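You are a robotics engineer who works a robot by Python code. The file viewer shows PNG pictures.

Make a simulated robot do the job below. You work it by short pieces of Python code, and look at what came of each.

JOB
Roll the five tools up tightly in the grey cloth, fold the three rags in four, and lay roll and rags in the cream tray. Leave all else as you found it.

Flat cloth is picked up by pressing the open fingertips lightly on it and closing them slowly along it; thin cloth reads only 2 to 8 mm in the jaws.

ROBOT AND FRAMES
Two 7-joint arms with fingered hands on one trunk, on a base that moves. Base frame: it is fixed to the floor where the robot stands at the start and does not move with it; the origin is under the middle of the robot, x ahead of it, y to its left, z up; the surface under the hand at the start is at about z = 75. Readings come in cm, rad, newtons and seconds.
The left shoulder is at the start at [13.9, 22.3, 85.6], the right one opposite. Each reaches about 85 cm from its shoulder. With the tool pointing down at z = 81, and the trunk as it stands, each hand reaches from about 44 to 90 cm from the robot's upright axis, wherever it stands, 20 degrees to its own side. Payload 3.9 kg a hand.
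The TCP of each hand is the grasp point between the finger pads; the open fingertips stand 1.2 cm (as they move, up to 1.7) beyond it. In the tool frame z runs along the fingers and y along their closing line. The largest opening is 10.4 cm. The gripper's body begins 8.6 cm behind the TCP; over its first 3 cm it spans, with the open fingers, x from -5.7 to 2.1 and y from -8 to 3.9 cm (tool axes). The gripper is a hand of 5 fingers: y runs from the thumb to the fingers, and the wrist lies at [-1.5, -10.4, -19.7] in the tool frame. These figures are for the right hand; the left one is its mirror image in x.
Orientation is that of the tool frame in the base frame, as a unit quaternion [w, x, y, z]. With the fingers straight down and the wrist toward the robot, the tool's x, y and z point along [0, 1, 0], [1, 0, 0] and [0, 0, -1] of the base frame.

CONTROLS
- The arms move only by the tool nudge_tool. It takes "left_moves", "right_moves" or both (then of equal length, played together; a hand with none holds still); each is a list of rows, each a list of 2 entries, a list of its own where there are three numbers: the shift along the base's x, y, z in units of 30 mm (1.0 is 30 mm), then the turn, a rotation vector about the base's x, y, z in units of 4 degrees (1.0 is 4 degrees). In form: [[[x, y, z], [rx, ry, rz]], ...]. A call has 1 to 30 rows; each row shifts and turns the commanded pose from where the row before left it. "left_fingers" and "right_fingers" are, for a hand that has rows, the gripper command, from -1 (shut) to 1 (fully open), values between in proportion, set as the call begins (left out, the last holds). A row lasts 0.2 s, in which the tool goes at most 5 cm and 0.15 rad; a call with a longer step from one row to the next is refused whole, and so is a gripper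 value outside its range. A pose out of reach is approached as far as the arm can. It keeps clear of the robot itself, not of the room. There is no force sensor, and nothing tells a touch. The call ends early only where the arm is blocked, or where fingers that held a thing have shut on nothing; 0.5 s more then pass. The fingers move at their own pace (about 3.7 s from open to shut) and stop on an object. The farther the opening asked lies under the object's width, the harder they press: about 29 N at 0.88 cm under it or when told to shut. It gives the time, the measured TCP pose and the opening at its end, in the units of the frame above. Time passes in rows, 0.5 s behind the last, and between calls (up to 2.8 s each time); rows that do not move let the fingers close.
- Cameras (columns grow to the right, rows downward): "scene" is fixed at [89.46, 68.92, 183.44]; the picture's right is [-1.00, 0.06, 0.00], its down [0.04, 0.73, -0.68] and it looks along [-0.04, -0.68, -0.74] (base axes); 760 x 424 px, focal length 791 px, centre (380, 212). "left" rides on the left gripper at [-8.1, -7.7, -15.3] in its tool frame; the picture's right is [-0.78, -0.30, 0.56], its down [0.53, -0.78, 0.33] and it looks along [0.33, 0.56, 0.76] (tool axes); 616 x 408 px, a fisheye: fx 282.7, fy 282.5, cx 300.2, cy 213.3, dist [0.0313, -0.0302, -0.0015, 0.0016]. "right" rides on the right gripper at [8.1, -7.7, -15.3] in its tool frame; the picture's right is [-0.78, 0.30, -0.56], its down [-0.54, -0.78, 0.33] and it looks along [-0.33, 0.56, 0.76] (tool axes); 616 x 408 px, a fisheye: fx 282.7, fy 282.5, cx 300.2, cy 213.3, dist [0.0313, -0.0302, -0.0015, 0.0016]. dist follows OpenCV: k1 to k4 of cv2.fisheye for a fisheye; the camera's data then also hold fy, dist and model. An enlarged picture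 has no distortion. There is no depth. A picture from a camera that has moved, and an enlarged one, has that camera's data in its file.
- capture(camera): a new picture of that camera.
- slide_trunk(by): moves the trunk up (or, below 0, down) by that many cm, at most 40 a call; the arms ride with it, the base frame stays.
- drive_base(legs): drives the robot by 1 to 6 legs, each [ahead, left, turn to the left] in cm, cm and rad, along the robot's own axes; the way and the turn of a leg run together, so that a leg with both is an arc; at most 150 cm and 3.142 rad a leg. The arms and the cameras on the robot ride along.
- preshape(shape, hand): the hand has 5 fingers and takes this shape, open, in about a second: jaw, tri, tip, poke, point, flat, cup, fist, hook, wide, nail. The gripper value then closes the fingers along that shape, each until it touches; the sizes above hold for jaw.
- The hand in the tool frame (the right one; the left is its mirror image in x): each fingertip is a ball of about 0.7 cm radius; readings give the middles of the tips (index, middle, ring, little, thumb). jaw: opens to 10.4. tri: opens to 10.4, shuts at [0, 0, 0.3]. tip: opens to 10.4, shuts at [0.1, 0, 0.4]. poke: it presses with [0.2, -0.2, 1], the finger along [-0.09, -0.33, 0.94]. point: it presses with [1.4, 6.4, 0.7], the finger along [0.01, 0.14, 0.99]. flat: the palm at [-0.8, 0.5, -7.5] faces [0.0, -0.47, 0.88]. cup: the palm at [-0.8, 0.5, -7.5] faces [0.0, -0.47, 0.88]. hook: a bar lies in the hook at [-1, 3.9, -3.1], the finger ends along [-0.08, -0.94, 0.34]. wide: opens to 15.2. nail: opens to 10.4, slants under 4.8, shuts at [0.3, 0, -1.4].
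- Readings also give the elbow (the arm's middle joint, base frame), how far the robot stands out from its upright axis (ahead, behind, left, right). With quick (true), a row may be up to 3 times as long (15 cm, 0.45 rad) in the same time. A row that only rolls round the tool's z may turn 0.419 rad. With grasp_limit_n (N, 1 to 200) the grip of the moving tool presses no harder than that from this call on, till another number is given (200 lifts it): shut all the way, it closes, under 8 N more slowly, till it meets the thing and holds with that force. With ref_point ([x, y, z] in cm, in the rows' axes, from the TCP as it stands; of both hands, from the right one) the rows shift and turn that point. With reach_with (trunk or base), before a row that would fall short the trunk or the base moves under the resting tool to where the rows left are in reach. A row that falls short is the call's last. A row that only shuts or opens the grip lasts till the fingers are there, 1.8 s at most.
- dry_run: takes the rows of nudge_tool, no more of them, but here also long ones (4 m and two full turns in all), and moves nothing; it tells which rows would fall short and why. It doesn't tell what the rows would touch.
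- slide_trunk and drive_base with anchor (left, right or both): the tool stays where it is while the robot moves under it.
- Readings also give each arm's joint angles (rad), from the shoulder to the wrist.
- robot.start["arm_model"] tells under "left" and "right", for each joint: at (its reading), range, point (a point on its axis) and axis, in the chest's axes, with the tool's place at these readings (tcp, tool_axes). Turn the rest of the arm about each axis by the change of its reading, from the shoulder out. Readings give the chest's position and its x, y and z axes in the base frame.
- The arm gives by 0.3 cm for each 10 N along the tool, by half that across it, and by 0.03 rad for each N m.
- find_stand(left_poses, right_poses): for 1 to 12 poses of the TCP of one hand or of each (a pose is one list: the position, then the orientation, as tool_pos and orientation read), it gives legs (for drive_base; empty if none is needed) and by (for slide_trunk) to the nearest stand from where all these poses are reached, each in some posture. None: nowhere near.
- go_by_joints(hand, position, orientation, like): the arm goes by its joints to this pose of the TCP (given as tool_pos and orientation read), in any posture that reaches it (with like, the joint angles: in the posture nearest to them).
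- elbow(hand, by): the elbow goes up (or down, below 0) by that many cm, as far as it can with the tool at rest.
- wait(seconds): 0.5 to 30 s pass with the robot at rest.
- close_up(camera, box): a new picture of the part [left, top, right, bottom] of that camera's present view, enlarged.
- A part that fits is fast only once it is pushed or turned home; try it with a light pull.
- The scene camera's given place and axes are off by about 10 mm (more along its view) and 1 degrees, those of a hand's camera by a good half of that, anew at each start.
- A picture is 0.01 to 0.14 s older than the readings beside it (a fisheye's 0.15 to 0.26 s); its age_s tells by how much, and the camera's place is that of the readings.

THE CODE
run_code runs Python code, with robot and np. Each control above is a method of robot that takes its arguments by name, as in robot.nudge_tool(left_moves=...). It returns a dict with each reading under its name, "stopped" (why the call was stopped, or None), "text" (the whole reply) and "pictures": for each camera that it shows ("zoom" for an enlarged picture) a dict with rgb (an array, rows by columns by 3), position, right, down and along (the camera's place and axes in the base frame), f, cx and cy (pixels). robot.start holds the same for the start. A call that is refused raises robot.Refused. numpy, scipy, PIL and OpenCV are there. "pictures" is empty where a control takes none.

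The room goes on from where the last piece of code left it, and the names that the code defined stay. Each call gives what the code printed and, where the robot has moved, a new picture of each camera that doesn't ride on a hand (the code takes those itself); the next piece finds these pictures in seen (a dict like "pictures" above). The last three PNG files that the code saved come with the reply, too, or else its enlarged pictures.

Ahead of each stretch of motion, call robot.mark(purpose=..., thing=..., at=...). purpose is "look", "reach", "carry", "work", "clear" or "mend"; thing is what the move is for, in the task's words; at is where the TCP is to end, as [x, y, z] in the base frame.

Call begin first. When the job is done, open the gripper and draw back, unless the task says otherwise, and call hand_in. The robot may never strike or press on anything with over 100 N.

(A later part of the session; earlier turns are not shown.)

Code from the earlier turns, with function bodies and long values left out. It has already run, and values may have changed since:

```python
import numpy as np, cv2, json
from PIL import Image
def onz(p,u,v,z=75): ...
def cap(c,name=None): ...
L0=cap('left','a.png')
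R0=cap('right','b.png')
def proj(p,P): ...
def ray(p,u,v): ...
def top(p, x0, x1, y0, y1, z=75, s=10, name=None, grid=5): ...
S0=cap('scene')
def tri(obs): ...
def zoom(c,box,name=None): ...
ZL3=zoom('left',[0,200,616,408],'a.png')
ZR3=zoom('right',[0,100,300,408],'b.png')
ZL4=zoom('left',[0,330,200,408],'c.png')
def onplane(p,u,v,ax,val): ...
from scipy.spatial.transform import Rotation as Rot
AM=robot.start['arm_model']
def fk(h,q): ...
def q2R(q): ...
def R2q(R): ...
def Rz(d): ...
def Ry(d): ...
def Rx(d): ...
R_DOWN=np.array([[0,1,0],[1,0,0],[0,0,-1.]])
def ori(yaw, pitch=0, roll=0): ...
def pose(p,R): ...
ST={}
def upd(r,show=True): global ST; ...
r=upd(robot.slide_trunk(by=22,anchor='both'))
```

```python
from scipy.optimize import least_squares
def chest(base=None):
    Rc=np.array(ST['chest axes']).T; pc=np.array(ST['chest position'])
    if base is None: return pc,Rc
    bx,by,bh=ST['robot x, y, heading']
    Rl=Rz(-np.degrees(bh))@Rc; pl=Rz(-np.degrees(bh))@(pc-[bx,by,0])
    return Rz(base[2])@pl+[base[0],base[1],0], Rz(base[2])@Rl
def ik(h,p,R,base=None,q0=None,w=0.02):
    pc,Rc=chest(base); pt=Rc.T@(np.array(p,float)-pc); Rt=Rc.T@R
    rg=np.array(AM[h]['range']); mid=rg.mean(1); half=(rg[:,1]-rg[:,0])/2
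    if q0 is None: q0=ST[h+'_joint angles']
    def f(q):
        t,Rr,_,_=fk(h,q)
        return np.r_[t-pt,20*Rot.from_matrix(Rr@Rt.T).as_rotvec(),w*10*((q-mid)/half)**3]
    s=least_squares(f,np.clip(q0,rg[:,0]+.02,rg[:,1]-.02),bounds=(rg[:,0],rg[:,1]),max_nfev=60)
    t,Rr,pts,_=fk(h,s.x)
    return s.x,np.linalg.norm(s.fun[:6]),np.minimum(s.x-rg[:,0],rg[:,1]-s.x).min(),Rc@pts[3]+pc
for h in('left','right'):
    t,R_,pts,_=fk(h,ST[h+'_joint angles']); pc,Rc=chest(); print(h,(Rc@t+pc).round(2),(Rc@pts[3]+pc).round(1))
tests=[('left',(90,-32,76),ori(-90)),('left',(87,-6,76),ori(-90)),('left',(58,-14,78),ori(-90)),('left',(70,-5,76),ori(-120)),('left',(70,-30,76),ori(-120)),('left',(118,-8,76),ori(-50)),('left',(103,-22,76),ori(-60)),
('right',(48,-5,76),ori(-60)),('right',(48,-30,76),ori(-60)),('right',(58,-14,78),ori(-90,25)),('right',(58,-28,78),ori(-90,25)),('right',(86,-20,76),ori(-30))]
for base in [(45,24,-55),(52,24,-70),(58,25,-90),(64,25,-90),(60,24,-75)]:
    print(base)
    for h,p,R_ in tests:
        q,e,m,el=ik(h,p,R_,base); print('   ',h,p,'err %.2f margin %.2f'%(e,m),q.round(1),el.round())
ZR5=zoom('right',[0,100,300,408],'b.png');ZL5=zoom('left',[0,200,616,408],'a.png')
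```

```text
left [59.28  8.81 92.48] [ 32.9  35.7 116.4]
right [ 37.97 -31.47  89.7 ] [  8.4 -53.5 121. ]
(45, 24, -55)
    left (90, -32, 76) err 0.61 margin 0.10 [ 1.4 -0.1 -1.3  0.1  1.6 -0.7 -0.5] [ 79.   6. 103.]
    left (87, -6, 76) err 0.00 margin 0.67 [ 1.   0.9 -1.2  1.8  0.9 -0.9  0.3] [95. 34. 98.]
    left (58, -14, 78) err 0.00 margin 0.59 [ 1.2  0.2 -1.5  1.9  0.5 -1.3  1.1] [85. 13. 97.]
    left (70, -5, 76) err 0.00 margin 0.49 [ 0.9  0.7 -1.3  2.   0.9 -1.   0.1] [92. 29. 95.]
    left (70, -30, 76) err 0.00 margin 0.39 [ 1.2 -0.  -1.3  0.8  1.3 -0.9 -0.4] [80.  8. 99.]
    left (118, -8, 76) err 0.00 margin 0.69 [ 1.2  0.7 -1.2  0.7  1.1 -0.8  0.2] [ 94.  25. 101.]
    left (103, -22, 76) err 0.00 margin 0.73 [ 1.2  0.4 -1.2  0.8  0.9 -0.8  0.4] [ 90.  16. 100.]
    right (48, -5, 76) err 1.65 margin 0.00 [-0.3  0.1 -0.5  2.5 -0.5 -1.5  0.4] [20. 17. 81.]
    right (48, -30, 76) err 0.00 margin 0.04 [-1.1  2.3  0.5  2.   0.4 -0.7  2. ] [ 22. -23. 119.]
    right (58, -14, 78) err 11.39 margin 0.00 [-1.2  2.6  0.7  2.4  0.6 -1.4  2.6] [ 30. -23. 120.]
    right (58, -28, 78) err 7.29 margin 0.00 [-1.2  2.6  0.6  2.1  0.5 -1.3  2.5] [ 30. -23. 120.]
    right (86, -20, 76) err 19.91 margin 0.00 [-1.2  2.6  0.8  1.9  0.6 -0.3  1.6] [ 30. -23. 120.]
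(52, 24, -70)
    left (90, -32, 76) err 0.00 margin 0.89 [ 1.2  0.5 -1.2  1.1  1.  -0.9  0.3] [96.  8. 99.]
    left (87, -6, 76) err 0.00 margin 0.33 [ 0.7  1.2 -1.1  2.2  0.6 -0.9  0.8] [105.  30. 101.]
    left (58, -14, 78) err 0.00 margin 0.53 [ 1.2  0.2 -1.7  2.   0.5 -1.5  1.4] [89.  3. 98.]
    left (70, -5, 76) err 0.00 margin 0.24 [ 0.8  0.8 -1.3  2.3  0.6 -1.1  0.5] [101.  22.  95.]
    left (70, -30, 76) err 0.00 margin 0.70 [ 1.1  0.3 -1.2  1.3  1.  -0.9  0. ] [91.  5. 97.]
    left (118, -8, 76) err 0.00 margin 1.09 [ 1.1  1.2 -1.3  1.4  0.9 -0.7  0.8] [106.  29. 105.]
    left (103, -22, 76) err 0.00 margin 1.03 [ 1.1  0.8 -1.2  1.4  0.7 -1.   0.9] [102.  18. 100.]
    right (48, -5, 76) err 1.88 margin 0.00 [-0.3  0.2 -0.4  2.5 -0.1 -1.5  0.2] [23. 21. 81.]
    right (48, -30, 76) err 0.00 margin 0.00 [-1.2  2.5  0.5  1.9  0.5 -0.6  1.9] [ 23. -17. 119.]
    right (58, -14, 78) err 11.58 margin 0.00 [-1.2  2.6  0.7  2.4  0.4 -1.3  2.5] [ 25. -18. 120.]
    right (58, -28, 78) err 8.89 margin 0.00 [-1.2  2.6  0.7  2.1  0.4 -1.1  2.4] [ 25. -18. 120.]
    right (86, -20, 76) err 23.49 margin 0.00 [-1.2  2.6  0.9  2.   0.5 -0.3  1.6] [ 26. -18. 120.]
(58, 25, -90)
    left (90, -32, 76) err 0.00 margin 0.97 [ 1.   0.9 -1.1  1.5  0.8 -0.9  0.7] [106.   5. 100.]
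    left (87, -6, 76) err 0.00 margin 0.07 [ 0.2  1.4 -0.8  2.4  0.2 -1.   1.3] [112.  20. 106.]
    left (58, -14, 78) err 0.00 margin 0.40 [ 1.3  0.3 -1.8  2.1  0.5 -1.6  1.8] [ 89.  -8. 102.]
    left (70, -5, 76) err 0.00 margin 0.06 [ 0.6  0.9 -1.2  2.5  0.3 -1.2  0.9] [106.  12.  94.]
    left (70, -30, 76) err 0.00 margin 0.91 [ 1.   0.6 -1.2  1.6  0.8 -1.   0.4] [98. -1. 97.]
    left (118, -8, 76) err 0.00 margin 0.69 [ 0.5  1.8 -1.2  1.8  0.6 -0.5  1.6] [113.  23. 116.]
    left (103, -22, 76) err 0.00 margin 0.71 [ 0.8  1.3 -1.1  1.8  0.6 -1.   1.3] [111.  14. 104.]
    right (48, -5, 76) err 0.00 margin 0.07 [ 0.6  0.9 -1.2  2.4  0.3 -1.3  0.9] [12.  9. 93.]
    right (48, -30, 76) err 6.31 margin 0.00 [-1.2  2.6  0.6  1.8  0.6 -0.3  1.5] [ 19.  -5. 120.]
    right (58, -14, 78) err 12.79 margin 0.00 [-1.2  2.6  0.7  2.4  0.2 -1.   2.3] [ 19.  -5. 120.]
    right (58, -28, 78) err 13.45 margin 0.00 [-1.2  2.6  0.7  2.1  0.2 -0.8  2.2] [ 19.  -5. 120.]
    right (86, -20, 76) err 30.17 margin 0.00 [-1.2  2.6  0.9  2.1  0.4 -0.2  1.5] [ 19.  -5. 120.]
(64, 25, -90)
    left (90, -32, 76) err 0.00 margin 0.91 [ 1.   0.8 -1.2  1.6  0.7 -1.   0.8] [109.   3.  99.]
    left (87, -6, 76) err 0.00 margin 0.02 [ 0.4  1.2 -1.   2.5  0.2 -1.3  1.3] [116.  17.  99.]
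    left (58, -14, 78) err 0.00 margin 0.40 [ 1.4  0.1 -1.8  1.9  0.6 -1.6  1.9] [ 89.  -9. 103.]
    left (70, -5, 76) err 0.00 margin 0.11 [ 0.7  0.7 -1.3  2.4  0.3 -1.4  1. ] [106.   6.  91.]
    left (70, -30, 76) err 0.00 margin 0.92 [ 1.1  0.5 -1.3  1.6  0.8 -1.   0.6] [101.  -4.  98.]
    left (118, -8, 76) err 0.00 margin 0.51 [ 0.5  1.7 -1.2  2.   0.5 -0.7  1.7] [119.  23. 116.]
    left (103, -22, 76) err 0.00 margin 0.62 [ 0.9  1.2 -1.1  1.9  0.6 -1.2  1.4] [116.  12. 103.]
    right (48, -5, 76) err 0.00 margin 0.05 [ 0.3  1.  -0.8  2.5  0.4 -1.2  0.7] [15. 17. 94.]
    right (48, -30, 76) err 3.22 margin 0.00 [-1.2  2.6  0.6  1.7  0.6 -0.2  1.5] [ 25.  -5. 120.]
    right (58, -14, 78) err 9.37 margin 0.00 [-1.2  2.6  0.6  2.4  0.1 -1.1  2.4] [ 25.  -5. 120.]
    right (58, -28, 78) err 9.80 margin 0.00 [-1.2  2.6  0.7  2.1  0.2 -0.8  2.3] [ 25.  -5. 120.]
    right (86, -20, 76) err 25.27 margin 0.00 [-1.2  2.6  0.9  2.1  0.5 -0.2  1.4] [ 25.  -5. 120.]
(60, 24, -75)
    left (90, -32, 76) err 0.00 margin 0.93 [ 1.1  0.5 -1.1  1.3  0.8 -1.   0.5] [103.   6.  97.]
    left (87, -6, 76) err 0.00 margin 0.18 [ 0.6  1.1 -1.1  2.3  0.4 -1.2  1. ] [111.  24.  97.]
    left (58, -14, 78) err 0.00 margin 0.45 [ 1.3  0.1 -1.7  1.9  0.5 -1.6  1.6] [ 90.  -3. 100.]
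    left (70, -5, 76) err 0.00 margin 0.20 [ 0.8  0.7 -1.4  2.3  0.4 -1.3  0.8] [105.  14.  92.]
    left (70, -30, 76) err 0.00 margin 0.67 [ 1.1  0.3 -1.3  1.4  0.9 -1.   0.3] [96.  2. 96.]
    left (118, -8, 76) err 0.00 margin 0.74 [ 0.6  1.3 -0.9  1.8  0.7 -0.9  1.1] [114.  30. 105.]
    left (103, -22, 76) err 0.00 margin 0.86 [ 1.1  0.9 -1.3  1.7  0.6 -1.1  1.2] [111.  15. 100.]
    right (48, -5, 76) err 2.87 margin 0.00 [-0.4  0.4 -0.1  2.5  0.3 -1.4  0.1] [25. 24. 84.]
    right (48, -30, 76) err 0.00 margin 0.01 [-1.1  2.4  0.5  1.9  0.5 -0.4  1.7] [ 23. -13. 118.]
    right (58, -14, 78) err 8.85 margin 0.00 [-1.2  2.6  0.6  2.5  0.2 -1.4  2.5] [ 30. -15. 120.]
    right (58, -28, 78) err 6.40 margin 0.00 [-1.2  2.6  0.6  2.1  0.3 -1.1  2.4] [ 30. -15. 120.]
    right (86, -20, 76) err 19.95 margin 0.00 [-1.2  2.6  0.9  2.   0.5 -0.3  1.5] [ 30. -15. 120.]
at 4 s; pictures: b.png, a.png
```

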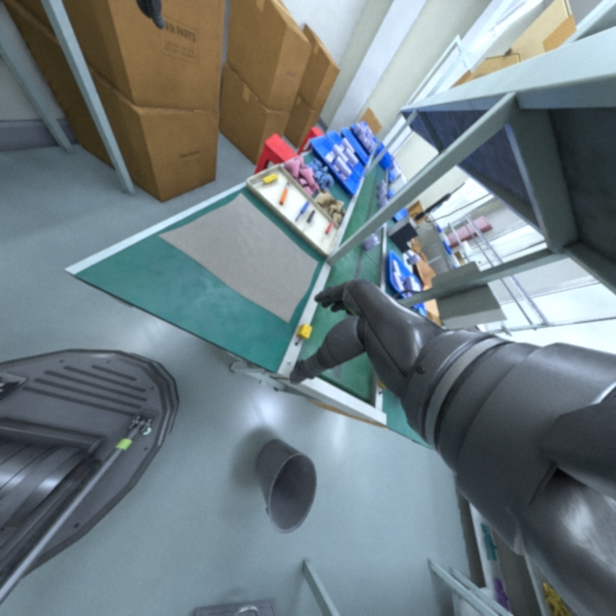

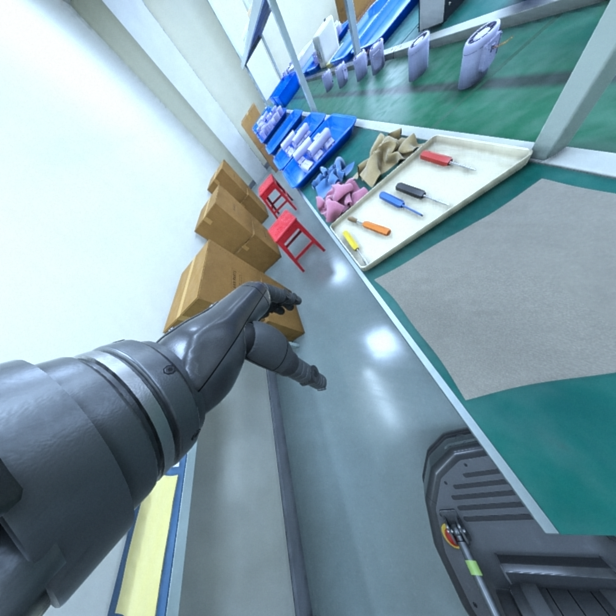

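```python
from scipy.spatial.transform import Slerp
CMD={}
def sync(hs=('left','right')):
    for h in hs: CMD[h]=(np.array(ST[h+'_tool_pos'],float),q2R(ST[h+'_orientation']))
sync()
def gv(w): return float(np.clip(w/10.4*2-1,-1,1))
def plan(paths,v=3.5,w=6.5,blend=2.5,ease=True):
    # paths: {hand:[(p,R),...]}; v: cm per row, one number or one per segment
    n=len(next(iter(paths.values()))); vs=list(v) if hasattr(v,'__len__') else [v]*n
    W={}
    for h,pl in paths.items():
        P=[CMD[h][0]]; Rs=[CMD[h][1]]
        for p,R in pl: P.append(P[-1] if p is None else np.array(p,float)); Rs.append(Rs[-1] if R is None else R)
        W[h]=(np.array(P),Rot.from_matrix(np.array(Rs)))
    cost=np.zeros(n); ln=np.zeros(n)
    for h,(P,Rs) in W.items():
        d=np.linalg.norm(np.diff(P,axis=0),axis=1); a=np.degrees((Rs[1:]*Rs[:-1].inv()).magnitude())
        cost=np.maximum(cost,np.maximum(d/np.array(vs),a/w)); ln=np.maximum(ln,d)
    cost=np.maximum(cost,1e-3); T=np.r_[0,np.cumsum(cost)]
    N=max(1,int(np.ceil(T[-1]+(1 if ease and T[-1]>2 else 0)-1e-6)))
    wt=np.ones(N)
    if ease and N>3: wt[0]=wt[-1]=.5
    ts=np.r_[0,np.cumsum(wt)]/wt.sum()*T[-1]; ts[-1]=T[-1]
    out={}
    for h,(P,Rs) in W.items():
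        f=lambda t:np.array([np.interp(t,T,P[:,k]) for k in range(3)])
        pts=[]
        for t in ts:
            x=f(t)
            for i in range(1,n):
                a=min(.45,blend/max(ln[i-1],1e-6))*cost[i-1]; b=min(.45,blend/max(ln[i],1e-6))*cost[i]
                if blend>0 and T[i]-a<t<T[i]+b:
                    u=.5*(t-T[i]+a)/a if t<T[i] else .5+.5*(t-T[i])/b
                    x=(1-u)**2*f(T[i]-a)+2*u*(1-u)*P[i]+u*u*f(T[i]+b)
            pts.append(x)
        rr=Slerp(T,Rs)(np.clip(ts,0,T[-1])); pts=np.array(pts)
        dr=np.degrees((rr[1:]*rr[:-1].inv()).as_rotvec())/4; dp=np.diff(pts,axis=0)/3
        out[h]=[[a.tolist(),b.tolist()] for a,b in zip(dp,dr)]
    return out,{h:(W[h][0][-1],W[h][1][-1].as_matrix()) for h in W}
def move(left=None,right=None,lw=None,rw=None,v=3.5,w=6.5,blend=2.5,hold=0,dry=False,show=True,ease=True,**kw):
    paths={h:p for h,p in(('left',left),('right',right)) if p is not None}
    rows,end=plan(paths,v,w,blend,ease)
    for h in rows: rows[h]+=[[[0,0,0],[0,0,0]]]*hold
    N=len(next(iter(rows.values())))
    if dry:
        k=int(np.ceil(N/30))
        def merge(rs):
            o=[]
            for i in range(0,len(rs),k):
                c=rs[i:i+k]; R_=Rot.identity()
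                for x in c: R_=Rot.from_rotvec(np.radians(np.array(x[1])*4))*R_
                o.append([np.sum([x[0] for x in c],0).tolist(),(np.degrees(R_.as_rotvec())/4).tolist()])
            return o
        r=robot.dry_run(**{h+'_moves':merge(rows[h]) for h in rows}); print('dry',N,r['text']); return r
    for i in range(0,N,30):
        a={h+'_moves':rows[h][i:i+30] for h in rows}
        if i==0:
            if lw is not None: a['left_fingers']=gv(lw)
            if rw is not None: a['right_fingers']=gv(rw)
        r=upd(robot.nudge_tool(**a,**kw),False)
        if r['stopped']:
            print('STOPPED',r['text']); sync(rows.keys()); raise RuntimeError('stopped: '+str(r['stopped']))
    for h in end:
        CMD[h]=end[h]
        if show:
            e=np.array(ST[h+'_tool_pos'])-end[h][0]; er=np.degrees(Rot.from_matrix(q2R(ST[h+'_orientation'])@end[h][1].T).as_rotvec())
            print('t %.1f'%ST['time_s'],h,ST[h+'_tool_pos'],'err',e.round(2),er.round(1),'w',ST[h+'_grip_width'],'q',np.round(ST[h+'_joint angles'],1),'el',ST[h+'_elbow'])
    return r
for uv in [(330,616),(350,616),(300,616)]: print(onz(ZL3,*uv,0).round())
move(left=[((42,27,92),ori(0))],right=[((42,-15,92),ori(30))],dry=True)
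q,e,m,el=ik('right',(42,-15,92),ori(30),q0=[1,.6,-1.2,1.6,.8,-1,.4]); print(q.round(2),e,m,el)
top(S0,25,100,-60,-20,z=115,s=8,name='a.png');
```

```text
[-28.  95.   0.]
[-27.  83.   0.]
[-30. 114.   0.]
dry 9 every row is in reach
left fingertips at the last pose, as now bent (base frame): [[47.8, 26.5, 92.0], [47.9, 28.2, 91.9], [48.0, 29.9, 92.3], [47.7, 31.4, 94.2], [36.1, 27.1, 92.1]]
right fingertips at the last pose, as now bent (base frame): [[46.6, -11.5, 92.0], [47.5, -12.9, 91.9], [48.4, -14.4, 92.3], [49.0, -15.8, 94.2], [36.8, -17.8, 92.1]]
[ 1.45  1.02 -1.35  2.27  1.09 -1.19  0.77] 0.0016839349907014996 0.2469781404362057 [ 21.83210093 -49.22891101 108.59131851]
at 4 s; pictures: scene, a.png
```

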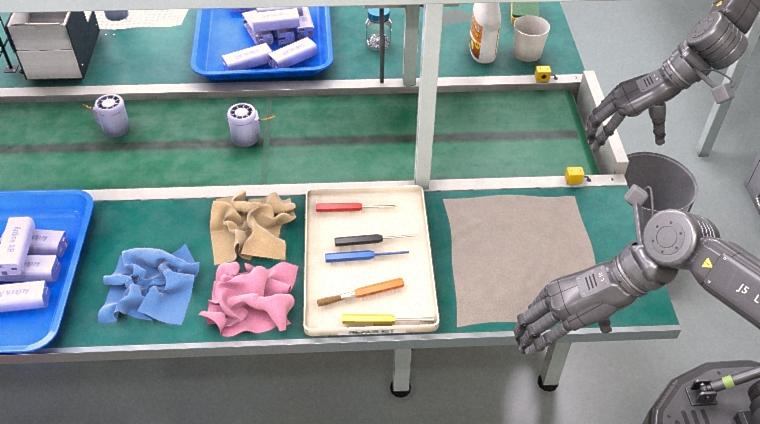

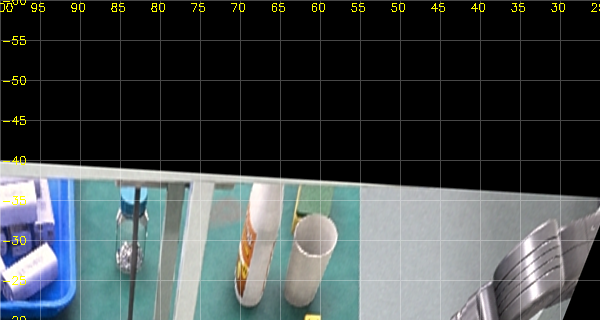

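```python
Z_tan=zoom('scene',[185,180,320,275],'a.png'); Z_pink=zoom('scene',[185,250,320,345],'b.png'); Z_blue=zoom('scene',[85,235,220,335],'c.png')
Z_tray=zoom('scene',[290,175,450,345]); Z_tools1=zoom('scene',[300,190,435,268]); Z_tools2=zoom('scene',[305,262,440,338]); Z_cloth=zoom('scene',[420,160,680,345])
```

```text
at 4 s; pictures: a.png, b.png, c.png
```

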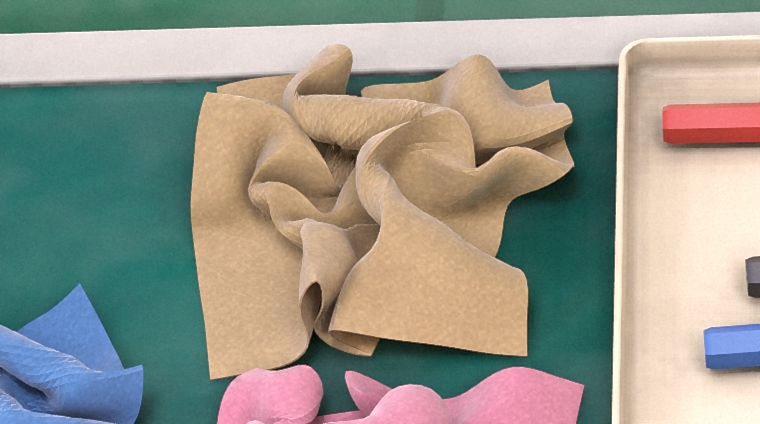

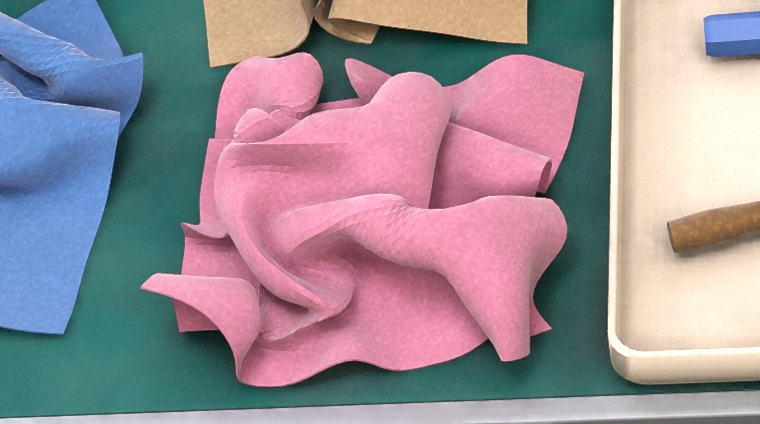

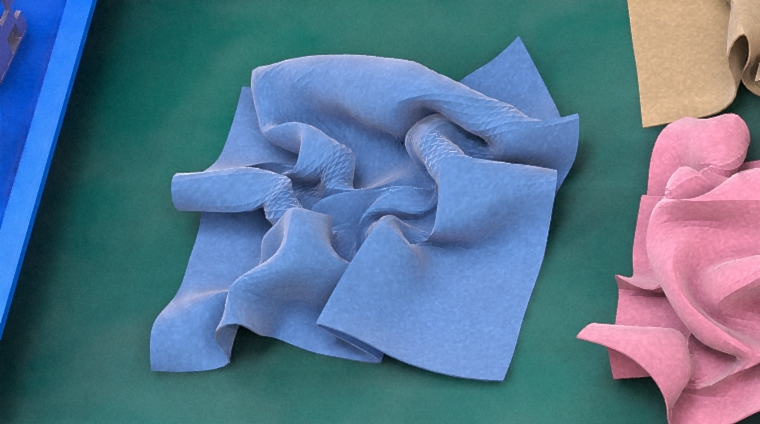

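```python
robot.mark(purpose='reach',thing='tools in the cream tray',at=[84,-11,92])
move(left=[((42,27,92),ori(0))],right=[((42,-15,92),ori(30))],lw=4.5)
print(ST['stands out'])
```

```text
t 6.7 left [42.02, 27.13, 92.26] err [0.02 0.13 0.26] [0.  0.  0.1] w 4.31 q [ 1.9  1.3 -1.9  2.3  1.  -1.2  1.2] el [14.1, 53.3, 114.5]
t 6.7 right [41.9, -14.85, 92.19] err [-0.1   0.15  0.19] [0.  0.  0.2] w 10.37 q [-0.7  2.4  0.6  2.3  1.1 -0.6  1.2] el [21.9, -43.9, 128.6]
[50.0, 40.0, 60.0, 52.0]
at 7 s; pictures: scene
```

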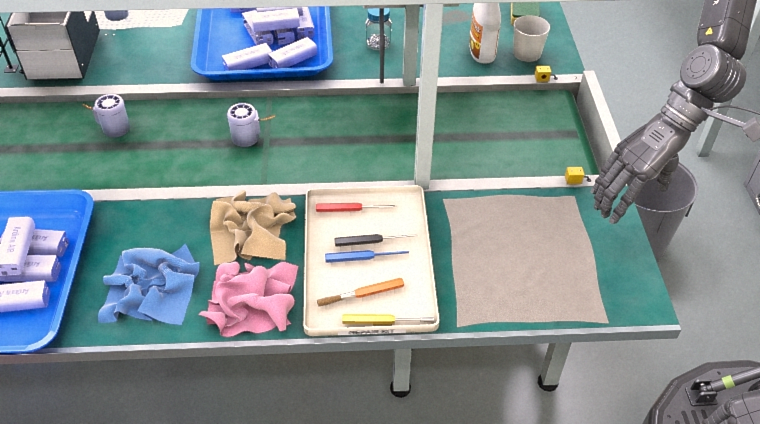

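```python
DB=[]
def snap(c,box=None,name=None):
    if box is None: p=cap(c,name)
    else: p=zoom(c,box,name)
    p=dict(p); p['cam']=c; p['base']=list(ST['robot x, y, heading'])
    if c!='scene': p['tcp']=np.array(ST[c+'_tool_pos']); p['R']=q2R(ST[c+'_orientation'])
    DB.append(p); p['id']=len(DB)-1; return p
WIDE=[0,0,616,408]
S1=snap('scene'); Z_cloth=snap('scene',[420,160,680,345])
L1=snap('left',WIDE,'a.png'); R1=snap('right',WIDE,'b.png'); R1n=snap('right'); L1n=snap('left')
print(L1['f'],R1['f'])
```

```text
143.6 143.6
at 7 s; pictures: a.png, b.png
```

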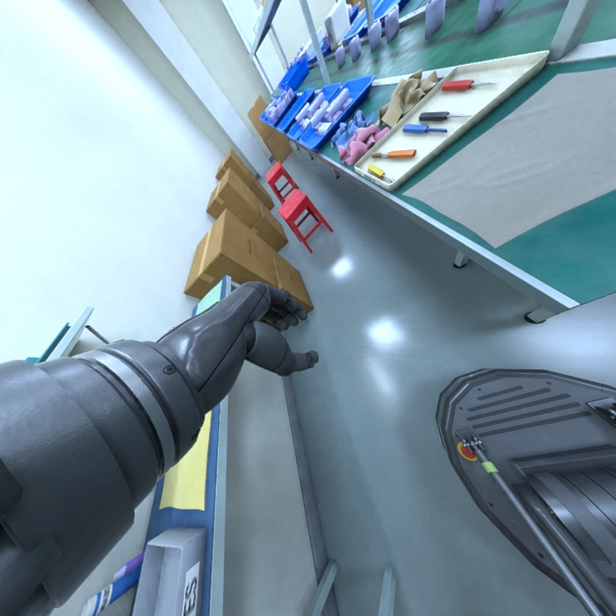

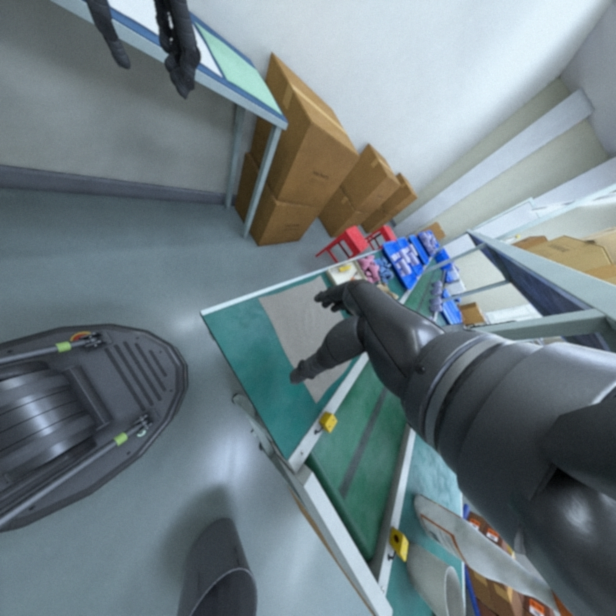

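```python
print('side legs',onz(L1,388,567,0).round(),onz(L1,333,561,0).round())
def leg(p0,p1):
    th=np.radians(p1[2]-p0[2]); d=(Rz(-p0[2])@np.array([p1[0]-p0[0],p1[1]-p0[1],0]))[:2]
    if abs(th)<1e-6: return [float(d[0]),float(d[1]),0.]
    V=np.array([[np.sin(th)/th,-(1-np.cos(th))/th],[(1-np.cos(th))/th,np.sin(th)/th]])
    a=np.linalg.solve(V,d); return [float(a[0]),float(a[1]),float(th)]
def basepose():
    b=ST['robot x, y, heading']; return (b[0],b[1],np.degrees(b[2]))
l1=leg(basepose(),(16,24,-50)); print(l1)
r=upd(robot.drive_base(legs=[l1])); print(basepose()); sync()
```

```text
side legs [-31.  74.   0.] [-30. 103.  -0.]
[4.259988875915227, 29.16290707673609, -0.8716646259971648]
t 9.8 stopped: None
  left [63.83, 9.69, 92.3] [0.001, 0.939, 0.343, -0.001] w 4.31 q [1.911, 1.293, -1.864, 2.325, 1.002, -1.183, 1.166] el [65.8, 47.9, 114.5]
  right [31.62, -17.22, 92.21] [0.001, 0.818, 0.575, -0.001] w 10.37 q [-0.7, 2.388, 0.609, 2.274, 1.066, -0.56, 1.208] el [-3.5, -20.6, 128.6]
(15.77, 24.08, np.float64(-49.96191973540778))
at 10 s; pictures: scene
```

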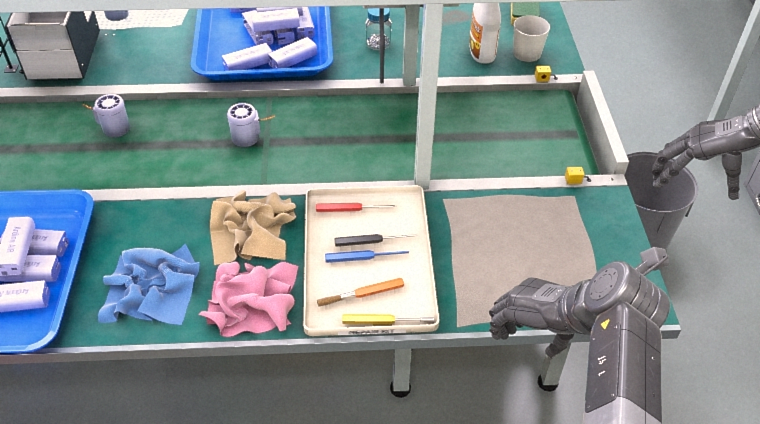

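```python
L2=snap('left',WIDE); R2=snap('right',WIDE)
l2=leg(basepose(),(57,31,-90)); print(l2)
r=upd(robot.drive_base(legs=[l2])); print(basepose(),ST['stands out'],ST['chest position']); sync()
L3=snap('left',WIDE,'a.png'); R3=snap('right',WIDE,'b.png')
```

```text
[7.7696007851368485, 41.956246392507694, -0.6987963267948967]
t 13.0 stopped: None
  left [85.36, -10.66, 92.3] [0.0, 1.0, -0.001, -0.001] w 4.31 q [1.911, 1.293, -1.864, 2.325, 1.002, -1.183, 1.166] el [111.5, 17.2, 114.5]
  right [43.38, -10.44, 92.21] [0.0, 0.966, 0.259, -0.001] w 10.37 q [-0.7, 2.388, 0.609, 2.274, 1.066, -0.56, 1.208] el [14.3, 9.7, 128.6]
(58.06, 31.04, np.float64(-90.18355695359158)) [50.0, 40.0, 60.0, 51.0] [58.41, 31.96, 112.58]
at 13 s; pictures: scene, a.png, b.png
```

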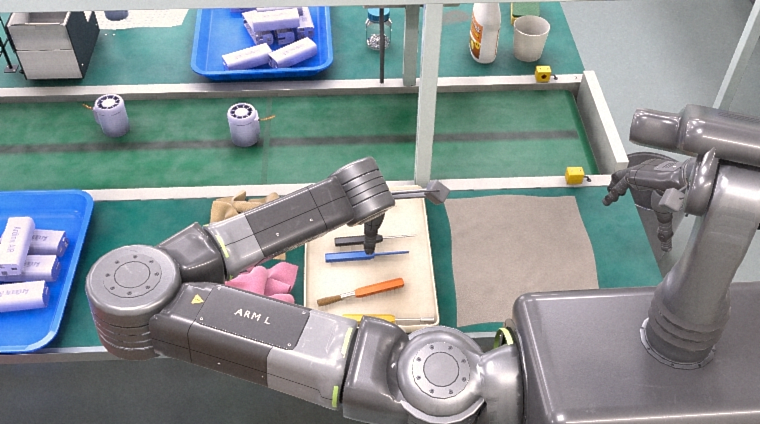

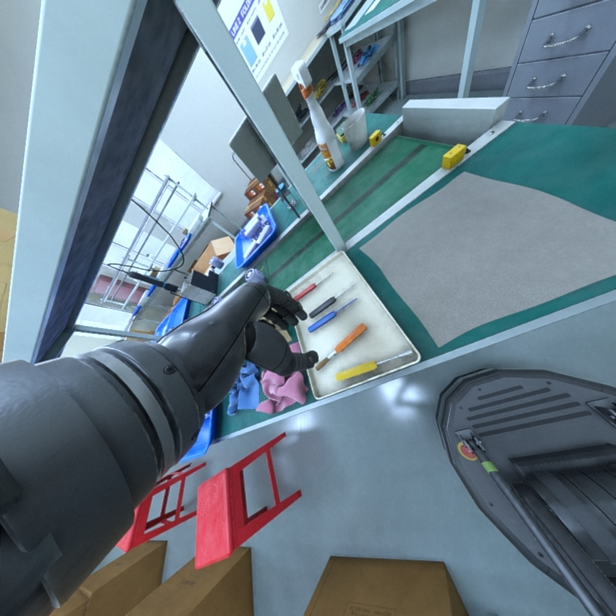

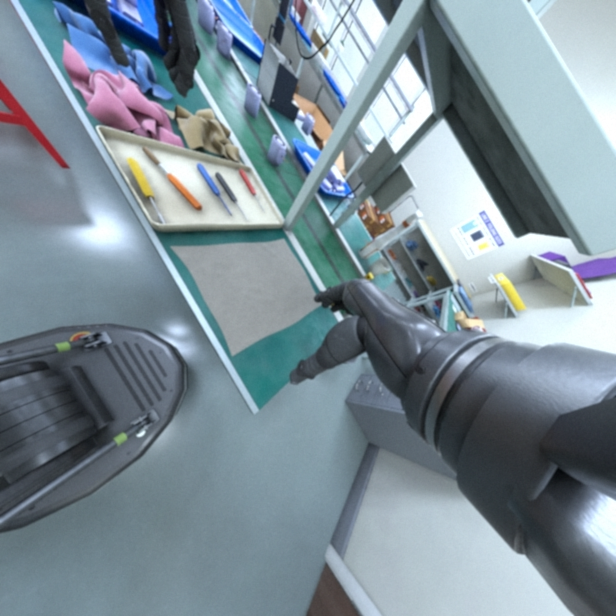

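```python
def zoomat(c,P,rad,name=None,p0=None):
    # enlarged picture round the world point P, rad cm
    if p0 is None: p0=cap(c)
    P=np.array(P,float); offs=np.array([[a,b,k] for a in(-1,0,1) for b in(-1,0,1) for k in (0,)])*rad
    uv=proj(p0,P+offs); H,W=p0['rgb'].shape[:2]
    b=[max(0,uv[:,0].min()),max(0,uv[:,1].min()),min(W,uv[:,0].max()),min(H,uv[:,1].max())]
    if b[2]-b[0]<12: b[0]=max(0,min(b[0],W-40)); b[2]=min(W,b[0]+40)
    if b[3]-b[1]<12: b[1]=max(0,min(b[1],H-40)); b[3]=min(H,b[1]+40)
    return snap(c,b,name)
CC={'c1':(71,-34.2),'c2':(45.9,-33.4),'c3':(72.1,-4.7),'c4':(46.8,-3.7)}
for p,c,b in((L0,'left',0),(R0,'right',0),(ZL3,'left',0),(ZR3,'right',0)):
    p['cam']=c; p['tcp']=np.array(robot.start[c+'_tool_pos']); p['R']=q2R(robot.start[c+'_orientation']); p['base']=[0.31,.15,-.001]
views=[('L0',L0),('R0',R0),('ZL3',ZL3),('ZR3',ZR3),('L1',L1),('R1',R1n),('L2',L2),('R2',R2),('L3',L3),('R3',R3),('S',Z_cloth)]
for c in('left','right'):
    p0=cap(c)
    for k,xy in CC.items(): views.append((c[0]+'3'+k,zoomat(c,(*xy,74.2),3,p0=p0)))
def findcorner(p,xy,z=74.2,half=3.5,s=20):
    im=top(p,xy[0]-half,xy[0]+half,xy[1]-half,xy[1]+half,z=z,s=s,grid=0); f=im.astype(float)
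    gr=(f[...,1]-f[...,0])/(f.sum(-1)+1)
    sx=1 if xy[0]>59 else -1; sy=1 if xy[1]>-19 else -1   # outward
    n=im.shape[0]; cu=int(n/2+sx*n*.38); cv_=int(n/2-sy*n*.38)
    col=np.median(f[cv_-5:cv_+5,cu-5:cu+5].reshape(-1,3),0)
    if col.sum()<60: return None,im
    g0=np.median(gr[cv_-5:cv_+5,cu-5:cu+5]); g1=np.percentile(gr,90)
    if g1-g0<.06: return None,im
    r0=col[0]; r1=np.median(f[...,0][gr>=g1])
    m=(cv2.GaussianBlur(f[...,0],(0,0),1)>(r0+r1)/2).astype(np.uint8)
    m=cv2.morphologyEx(m,cv2.MORPH_OPEN,np.ones((3,3)))
    nl,lab=cv2.connectedComponents(m); m=(lab==lab[cv_,cu]).astype(np.uint8)
    C=max(cv2.findContours(m,0,1)[0],key=len)[:,0].astype(float)
    XY=np.c_[xy[0]+half-C[:,0]/s,xy[1]-half+C[:,1]/s]
    c0=XY[np.argmax(XY@[sx,sy])]; d=XY-c0; r=np.linalg.norm(d,axis=1)
    A=XY[(r>.5)&(r<2)&(abs(d[:,0])>abs(d[:,1]))]; B=XY[(r>.5)&(r<2)&(abs(d[:,0])<abs(d[:,1]))]
    if len(A)<8 or len(B)<8: return None,im
    a=np.polyfit(A[:,0],A[:,1],1); b=np.polyfit(B[:,1],B[:,0],1)
    x=(b[0]*a[1]+b[1])/(1-a[0]*b[0]); y=a[0]*x+a[1]
    cv2.drawMarker(im,(int((xy[0]+half-x)*s),int((y-xy[1]+half)*s)),(255,0,0),0,9,1)
    return np.array([x,y,z]),im
OBS=[];tiles=[]
for nm,p in views:
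    for k,xy in CC.items():
        if len(nm)==4 and nm[-2:]!=k: continue
        X,im=findcorner(p,xy)
        if X is None: continue
        uv=proj(p,X); OBS.append((nm,p,k,uv)); cv2.putText(im,'%d %s %s'%(len(OBS)-1,nm,k),(2,12),0,.4,(255,255,0),1); tiles.append(im[:140,:140]); print(len(OBS)-1,nm,k,X.round(2))
while len(tiles)%8: tiles.append(np.zeros_like(tiles[0]))
Image.fromarray(np.vstack([np.hstack(tiles[i:i+8]) for i in range(0,len(tiles),8)])).save('a.png')
```

```text
0 L0 c1 [ 70.91 -33.82  74.2 ]
1 L0 c3 [72.19 -3.64 74.2 ]
2 L0 c4 [46.28 -2.96 74.2 ]
3 R0 c1 [ 71.37 -34.34  74.2 ]
4 R0 c2 [ 45.7  -33.34  74.2 ]
5 R0 c3 [72.68 -4.77 74.2 ]
6 R0 c4 [47.07 -3.9  74.2 ]
7 ZL3 c1 [ 70.91 -33.75  74.2 ]
8 ZL3 c3 [72.22 -3.63 74.2 ]
9 ZL3 c4 [46.25 -2.95 74.2 ]
10 ZR3 c1 [ 71.47 -34.44  74.2 ]
11 ZR3 c2 [ 45.69 -33.41  74.2 ]
12 ZR3 c3 [72.84 -4.73 74.2 ]
13 ZR3 c4 [47.04 -3.9  74.2 ]
14 L1 c1 [ 71.5 -34.2  74.2]
15 L1 c3 [72.73 -4.01 74.2 ]
16 L1 c4 [46.75 -3.32 74.2 ]
17 R1 c2 [ 45.82 -32.99  74.2 ]
18 R1 c3 [72.81 -4.24 74.2 ]
19 R1 c4 [47.2  -3.36 74.2 ]
20 L2 c1 [ 71.38 -34.45  74.2 ]
21 L2 c2 [ 45.46 -33.81  74.2 ]
22 L2 c3 [72.55 -4.39 74.2 ]
23 L2 c4 [46.7  -3.67 74.2 ]
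24 R2 c1 [ 71.31 -35.05  74.2 ]
25 R2 c2 [ 45.54 -34.04  74.2 ]
26 R2 c3 [72.56 -5.19 74.2 ]
27 R2 c4 [46.81 -4.32 74.2 ]
28 L3 c1 [ 70.64 -34.82  74.2 ]
29 L3 c2 [ 44.76 -34.1   74.2 ]
30 L3 c3 [71.79 -4.85 74.2 ]
31 R3 c1 [ 70.23 -35.4   74.2 ]
32 R3 c2 [ 44.78 -35.73  74.2 ]
33 R3 c3 [71.48 -5.61 74.2 ]
34 R3 c4 [45.93 -4.67 74.2 ]
35 S c1 [ 71.19 -34.12  74.2 ]
36 S c2 [ 45.96 -33.3   74.2 ]
37 S c3 [72.23 -4.77 74.2 ]
38 S c4 [46.95 -3.98 74.2 ]
39 l3c1 c1 [ 70.55 -34.5   74.2 ]
40 l3c2 c2 [ 44.81 -33.98  74.2 ]
41 l3c3 c3 [71.76 -4.82 74.2 ]
42 r3c1 c1 [ 69.91 -35.21  74.2 ]
43 r3c3 c3 [71.32 -5.69 74.2 ]
44 r3c4 c4 [45.9  -4.74 74.2 ]
at 13 s; pictures: a.png
```

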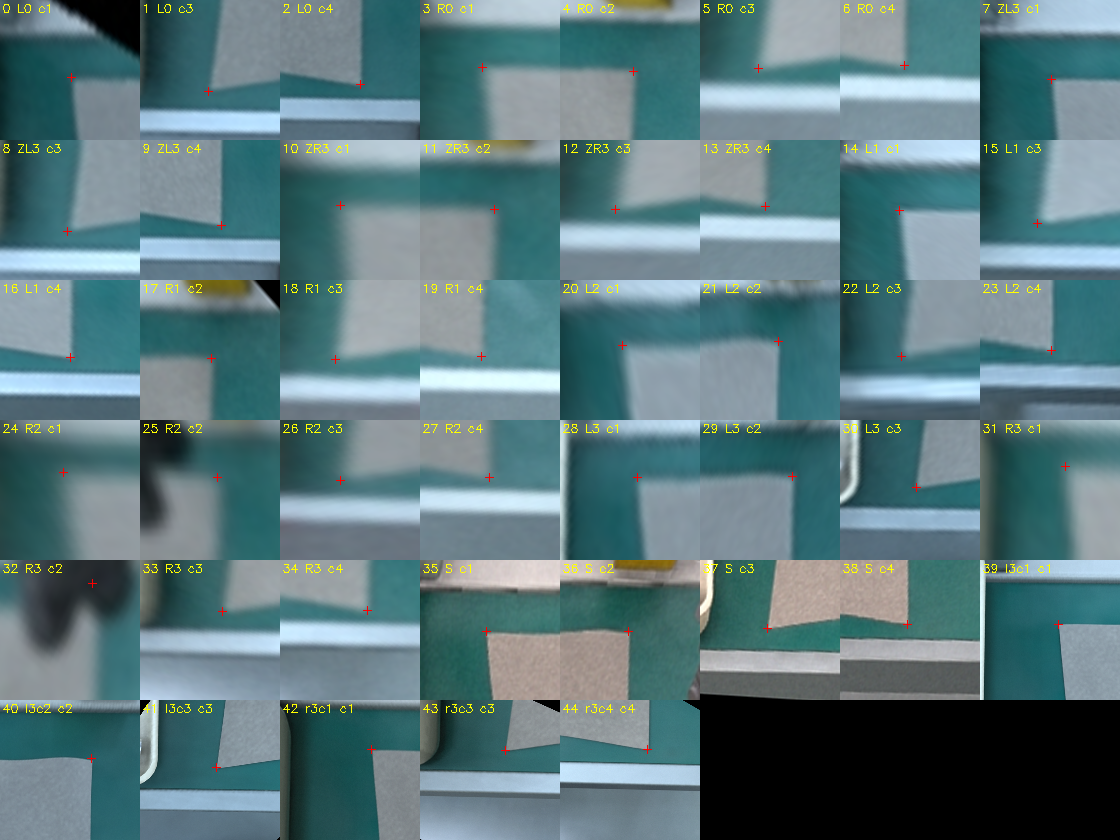

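```python
CAL={'left':np.zeros(6),'right':np.zeros(6),'scene':np.zeros(6)}
def fix(p,cal=None,st=None):
    c=(cal or CAL)[p['cam']]; q=dict(p)
    if p['cam']=='scene': dR=Rot.from_rotvec(np.radians(c[3:])).as_matrix(); dt=c[:3]
    else: dR=Rot.from_rotvec(p['R']@np.radians(c[3:])).as_matrix(); dt=p['R']@c[:3]
    q['position']=np.array(p['position'])+dt
    if st is not None:
        M=Rz(st[2]); q['position']=M@(q['position']-[58,-19,0])+[58+st[0],-19+st[1],0]; dR=M@dR
    for k in('right','down','along'): q[k]=dR@np.array(p[k])
    return q
def stance(p):
    if p['cam']=='scene': return None
    return 0 if p['base'][0]<5 else 1 if p['base'][0]<30 else None
OB=[(p,k,uv,(.05 if len(nm)==4 or nm=='S' else .25)) for i,(nm,p,k,uv) in enumerate(OBS) if i!=32]
LM={k:np.array([*xy,74.2]) for k,xy in CC.items()}
def bundle(OB,flat=('c1','c2','c3','c4'),verbose=True):
    names=list(LM); 
    def unpack(x): return {'left':x[:6],'right':x[6:12],'scene':x[12:18]},x[18:24].reshape(2,3),dict(zip(names,x[24:].reshape(-1,3)))
    D=[]
    for p,k,uv,sg in OB:
        d=ray(p,*uv); D.append(np.array([d@p['right'],d@p['down'],d@p['along']]))
    def f(x):
        cal,sts,lm=unpack(x); r=[]
        for (p,k,uv,sg),dc in zip(OB,D):
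            s_=stance(p); q=fix(p,cal,None if s_ is None else sts[s_])
            d=dc[0]*q['right']+dc[1]*q['down']+dc[2]*q['along']; e=lm[k]-q['position']
            r.append(np.cross(e,d)/np.hypot(sg,.07 if p['cam']!='scene' else .02))
        for c in('left','right'): r+=[cal[c][:3]/.4,cal[c][3:]/.5]
        r+=[cal['scene'][:3]/1.2,cal['scene'][3:]/1.,(sts/[.7,.7,.4]).ravel()]
        zs=np.array([lm[k][2] for k in flat]); r.append((zs-zs.mean())/.02)
        return np.concatenate(r)
    x0=np.r_[CAL['left'],CAL['right'],CAL['scene'],np.zeros(6),np.concatenate([LM[k] for k in names])]
    s=least_squares(f,x0,loss='soft_l1',f_scale=1.5); cal,sts,lm=unpack(s.x)
    sd=np.sqrt(np.diag(np.linalg.inv(s.jac.T@s.jac)))
    CAL.update({k:v.copy() for k,v in cal.items()}); LM.update({k:v.copy() for k,v in lm.items()})
    if verbose:
        for k in CAL: print(k,CAL[k].round(2))
        print('sd',sd[:18].round(2)); print('stances',sts.round(2))
        for i,k in enumerate(names): print(k,LM[k].round(2),sd[24+3*i:27+3*i].round(2))
        print('res',np.linalg.norm(s.fun[:3*len(OB)].reshape(-1,3),axis=1).round(1))
bundle(OB)
TL=zoomat('left',(86,-20,75),15); TR=zoomat('right',(86,-20,75),15)
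a=top(fix(TL),72,100,-39,-1,z=75.2,s=18,grid=2); b=top(fix(TR),72,100,-39,-1,z=75.2,s=18,grid=2)
Z_tray['cam']='scene'; c=top(fix(Z_tray),72,100,-39,-1,z=75.2,s=18,grid=2)
Image.fromarray(np.hstack([a,b,c])).save('a.png'); Image.fromarray(TL['rgb']).save('b.png')
```

```text
left [-0.47 -0.06  0.21  0.05  0.17  0.19]
right [ 0.38 -0.52 -0.19  0.24  0.24 -0.35]
scene [ 0.74  0.05  0.11 -0.03  0.54 -0.4 ]
sd [0.27 0.26 0.33 0.33 0.26 0.25 0.3  0.25 0.33 0.25 0.3  0.28 0.75 0.61
 0.76 0.26 0.29 0.28]
stances [[-0.24 -0.59  0.05]
 [-0.33 -0.3  -0.01]]
c1 [ 70.18 -34.06  74.45] [0.28 0.32 0.39]
c2 [ 44.85 -33.3   74.45] [0.3  0.33 0.39]
c3 [71.45 -4.68 74.45] [0.23 0.21 0.39]
c4 [46.05 -3.88 74.45] [0.25 0.22 0.39]
res [0.6 0.4 0.2 0.1 0.1 0.  0.1 0.4 0.5 0.3 0.4 0.3 0.4 0.2 0.4 0.6 0.4 0.1
 0.8 0.4 0.5 0.5 0.3 0.2 0.3 0.2 0.7 0.5 0.6 0.3 0.2 0.7 0.5 0.2 0.3 0.1
 0.4 0.2 1.2 0.4 0.2 0.9 0.4 0.4]
at 13 s; pictures: a.png, b.png
```

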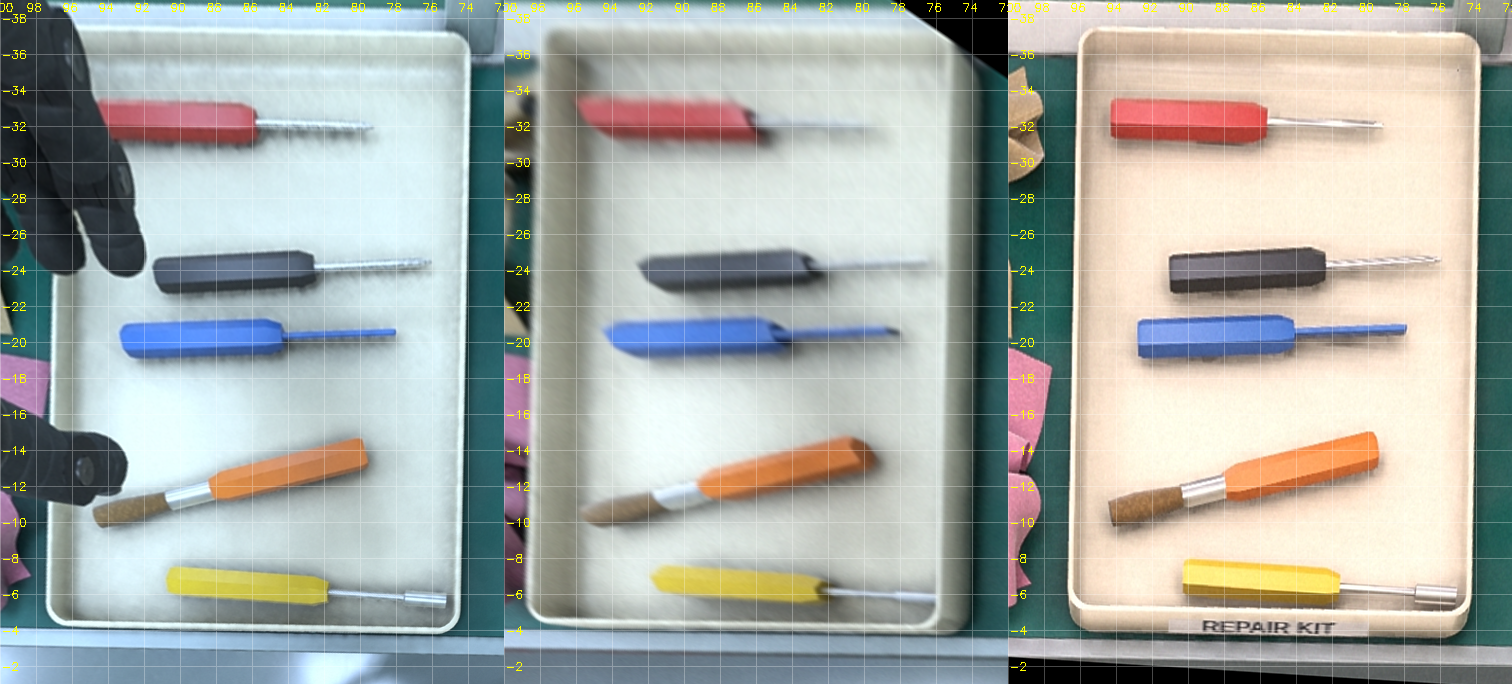

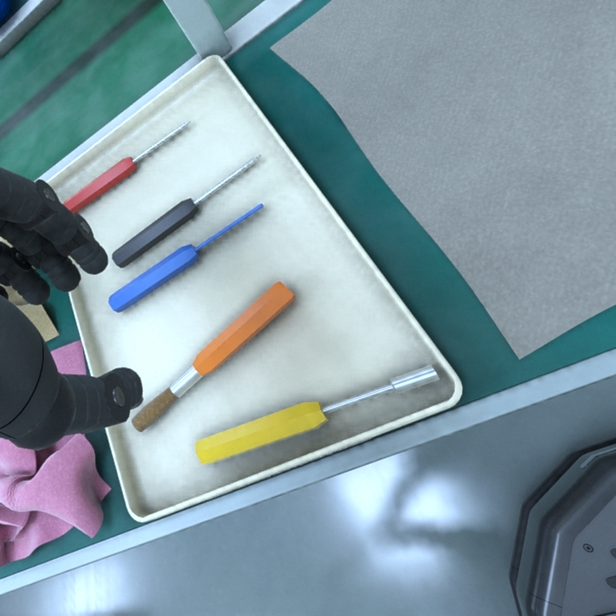

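```python
p=snap('right',[120,0,260,60],'a.png'); print(p['f'],p['cx'],p['cy'])
def tipsW(h): return np.array(ST[h+'_tool_pos'])+np.array(ST[h+'_fingertips'])@q2R(ST[h+'_orientation']).T
print(ST['left_fingertips'])
def mark(p,pts,name,r=.7,col=(255,0,0)):
    im=p['rgb'].copy(); q=fix(p)
    for P in pts:
        uv=proj(q,P); d=(np.array(P)-q['position'])@q['along']
        cv2.circle(im,(int(uv[0]),int(uv[1])),max(2,int(r*q['f']/d)),col,1)
    if name: Image.fromarray(im).save(name)
    return im
p=snap('right',[0,0,330,120]); mark(p,tipsW('left'),'a.png')
p=zoomat('left',ST['left_tool_pos'],4); mark(p,tipsW('left'),'b.png')
p=zoomat('right',ST['right_tool_pos'],7); mark(p,tipsW('right'),'c.png');
```

```text
753.9 735.0 970.4
[[-0.61, 2.83, 0.42], [1.08, 2.96, 0.45], [2.68, 3.02, 0.02], [4.21, 3.23, -1.2], [-0.03, -3.07, 0.2]]
at 13 s; pictures: a.png, b.png, c.png
```

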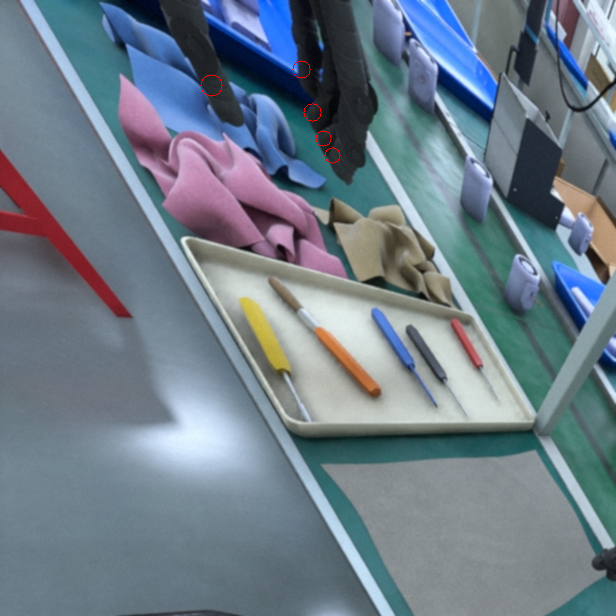

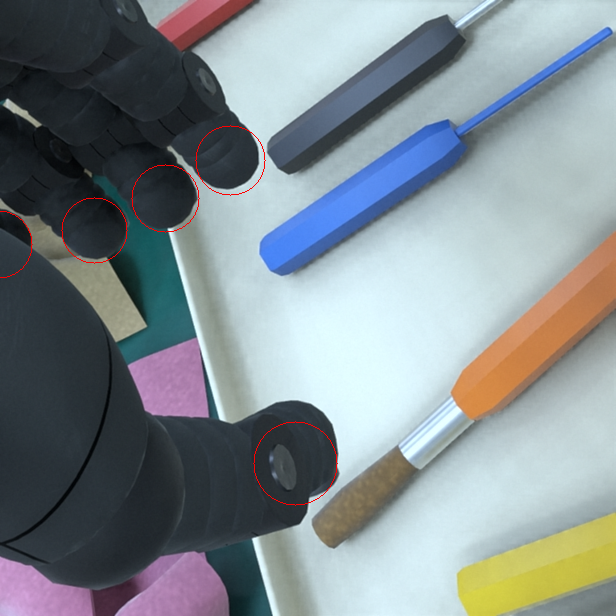

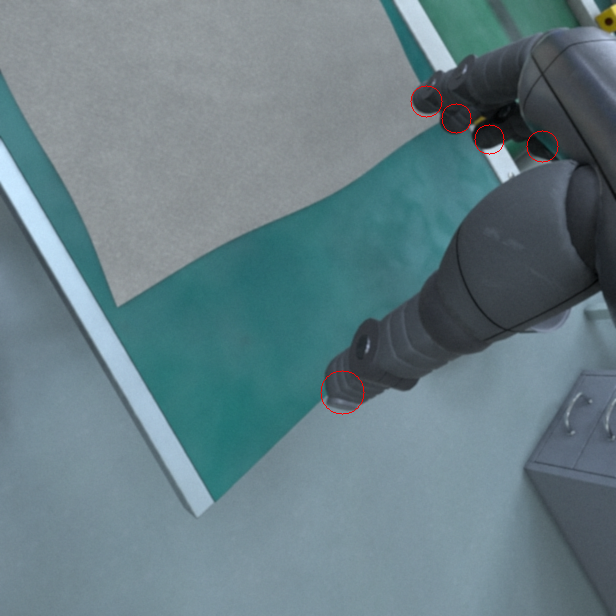

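```python
pA,pB=DB[-2],DB[-1]
R3n=snap('right',None,'b.png'); print(proj(fix(R3n),tipsW('left')))
p=snap('right',[100,0,150,30]); print(p['f'],p['cx'],p['cy'],proj(fix(p),tipsW('left')),proj(p,tipsW('left')))
pC=snap('right',[110,0,210,8]); print(pC['f'],pC['cx'],pC['cy'],proj(fix(pC),tipsW('left')))
mark(pC,tipsW('left'),'a.png');
pS=snap('scene',[330,170,450,270]); mark(pS,tipsW('left'),'c.png');
```

```text
[[148.46481056 -46.27855673]
 [146.6815212  -50.07470765]
 [145.75427096 -55.99897567]
 [147.83869736 -65.80539451]
 [106.57998946 -45.96309737]]
1342.2 1550.7 1705.4 [[ 321.39812712 -399.09744008]
 [ 275.72155974 -483.48832813]
 [ 221.83890779 -613.30629272]
 [ 169.62582561 -826.33306718]
 [-280.06283685 -747.78279439]] [[ 234.9227012  -465.77582332]
 [ 187.01792205 -553.6936113 ]
 [ 129.10314179 -690.07410337]
 [  70.72362352 -915.04875771]
 [-415.66813801 -849.45122738]]
937.3 994.5 1296.8 [[ 136.0402731  -172.83600848]
 [ 104.14290564 -231.76879002]
 [  66.51497413 -322.42471179]
 [  30.05295511 -471.18793314]
 [-283.9786224  -416.33383488]]
at 13 s; pictures: b.png, a.png, c.png
```

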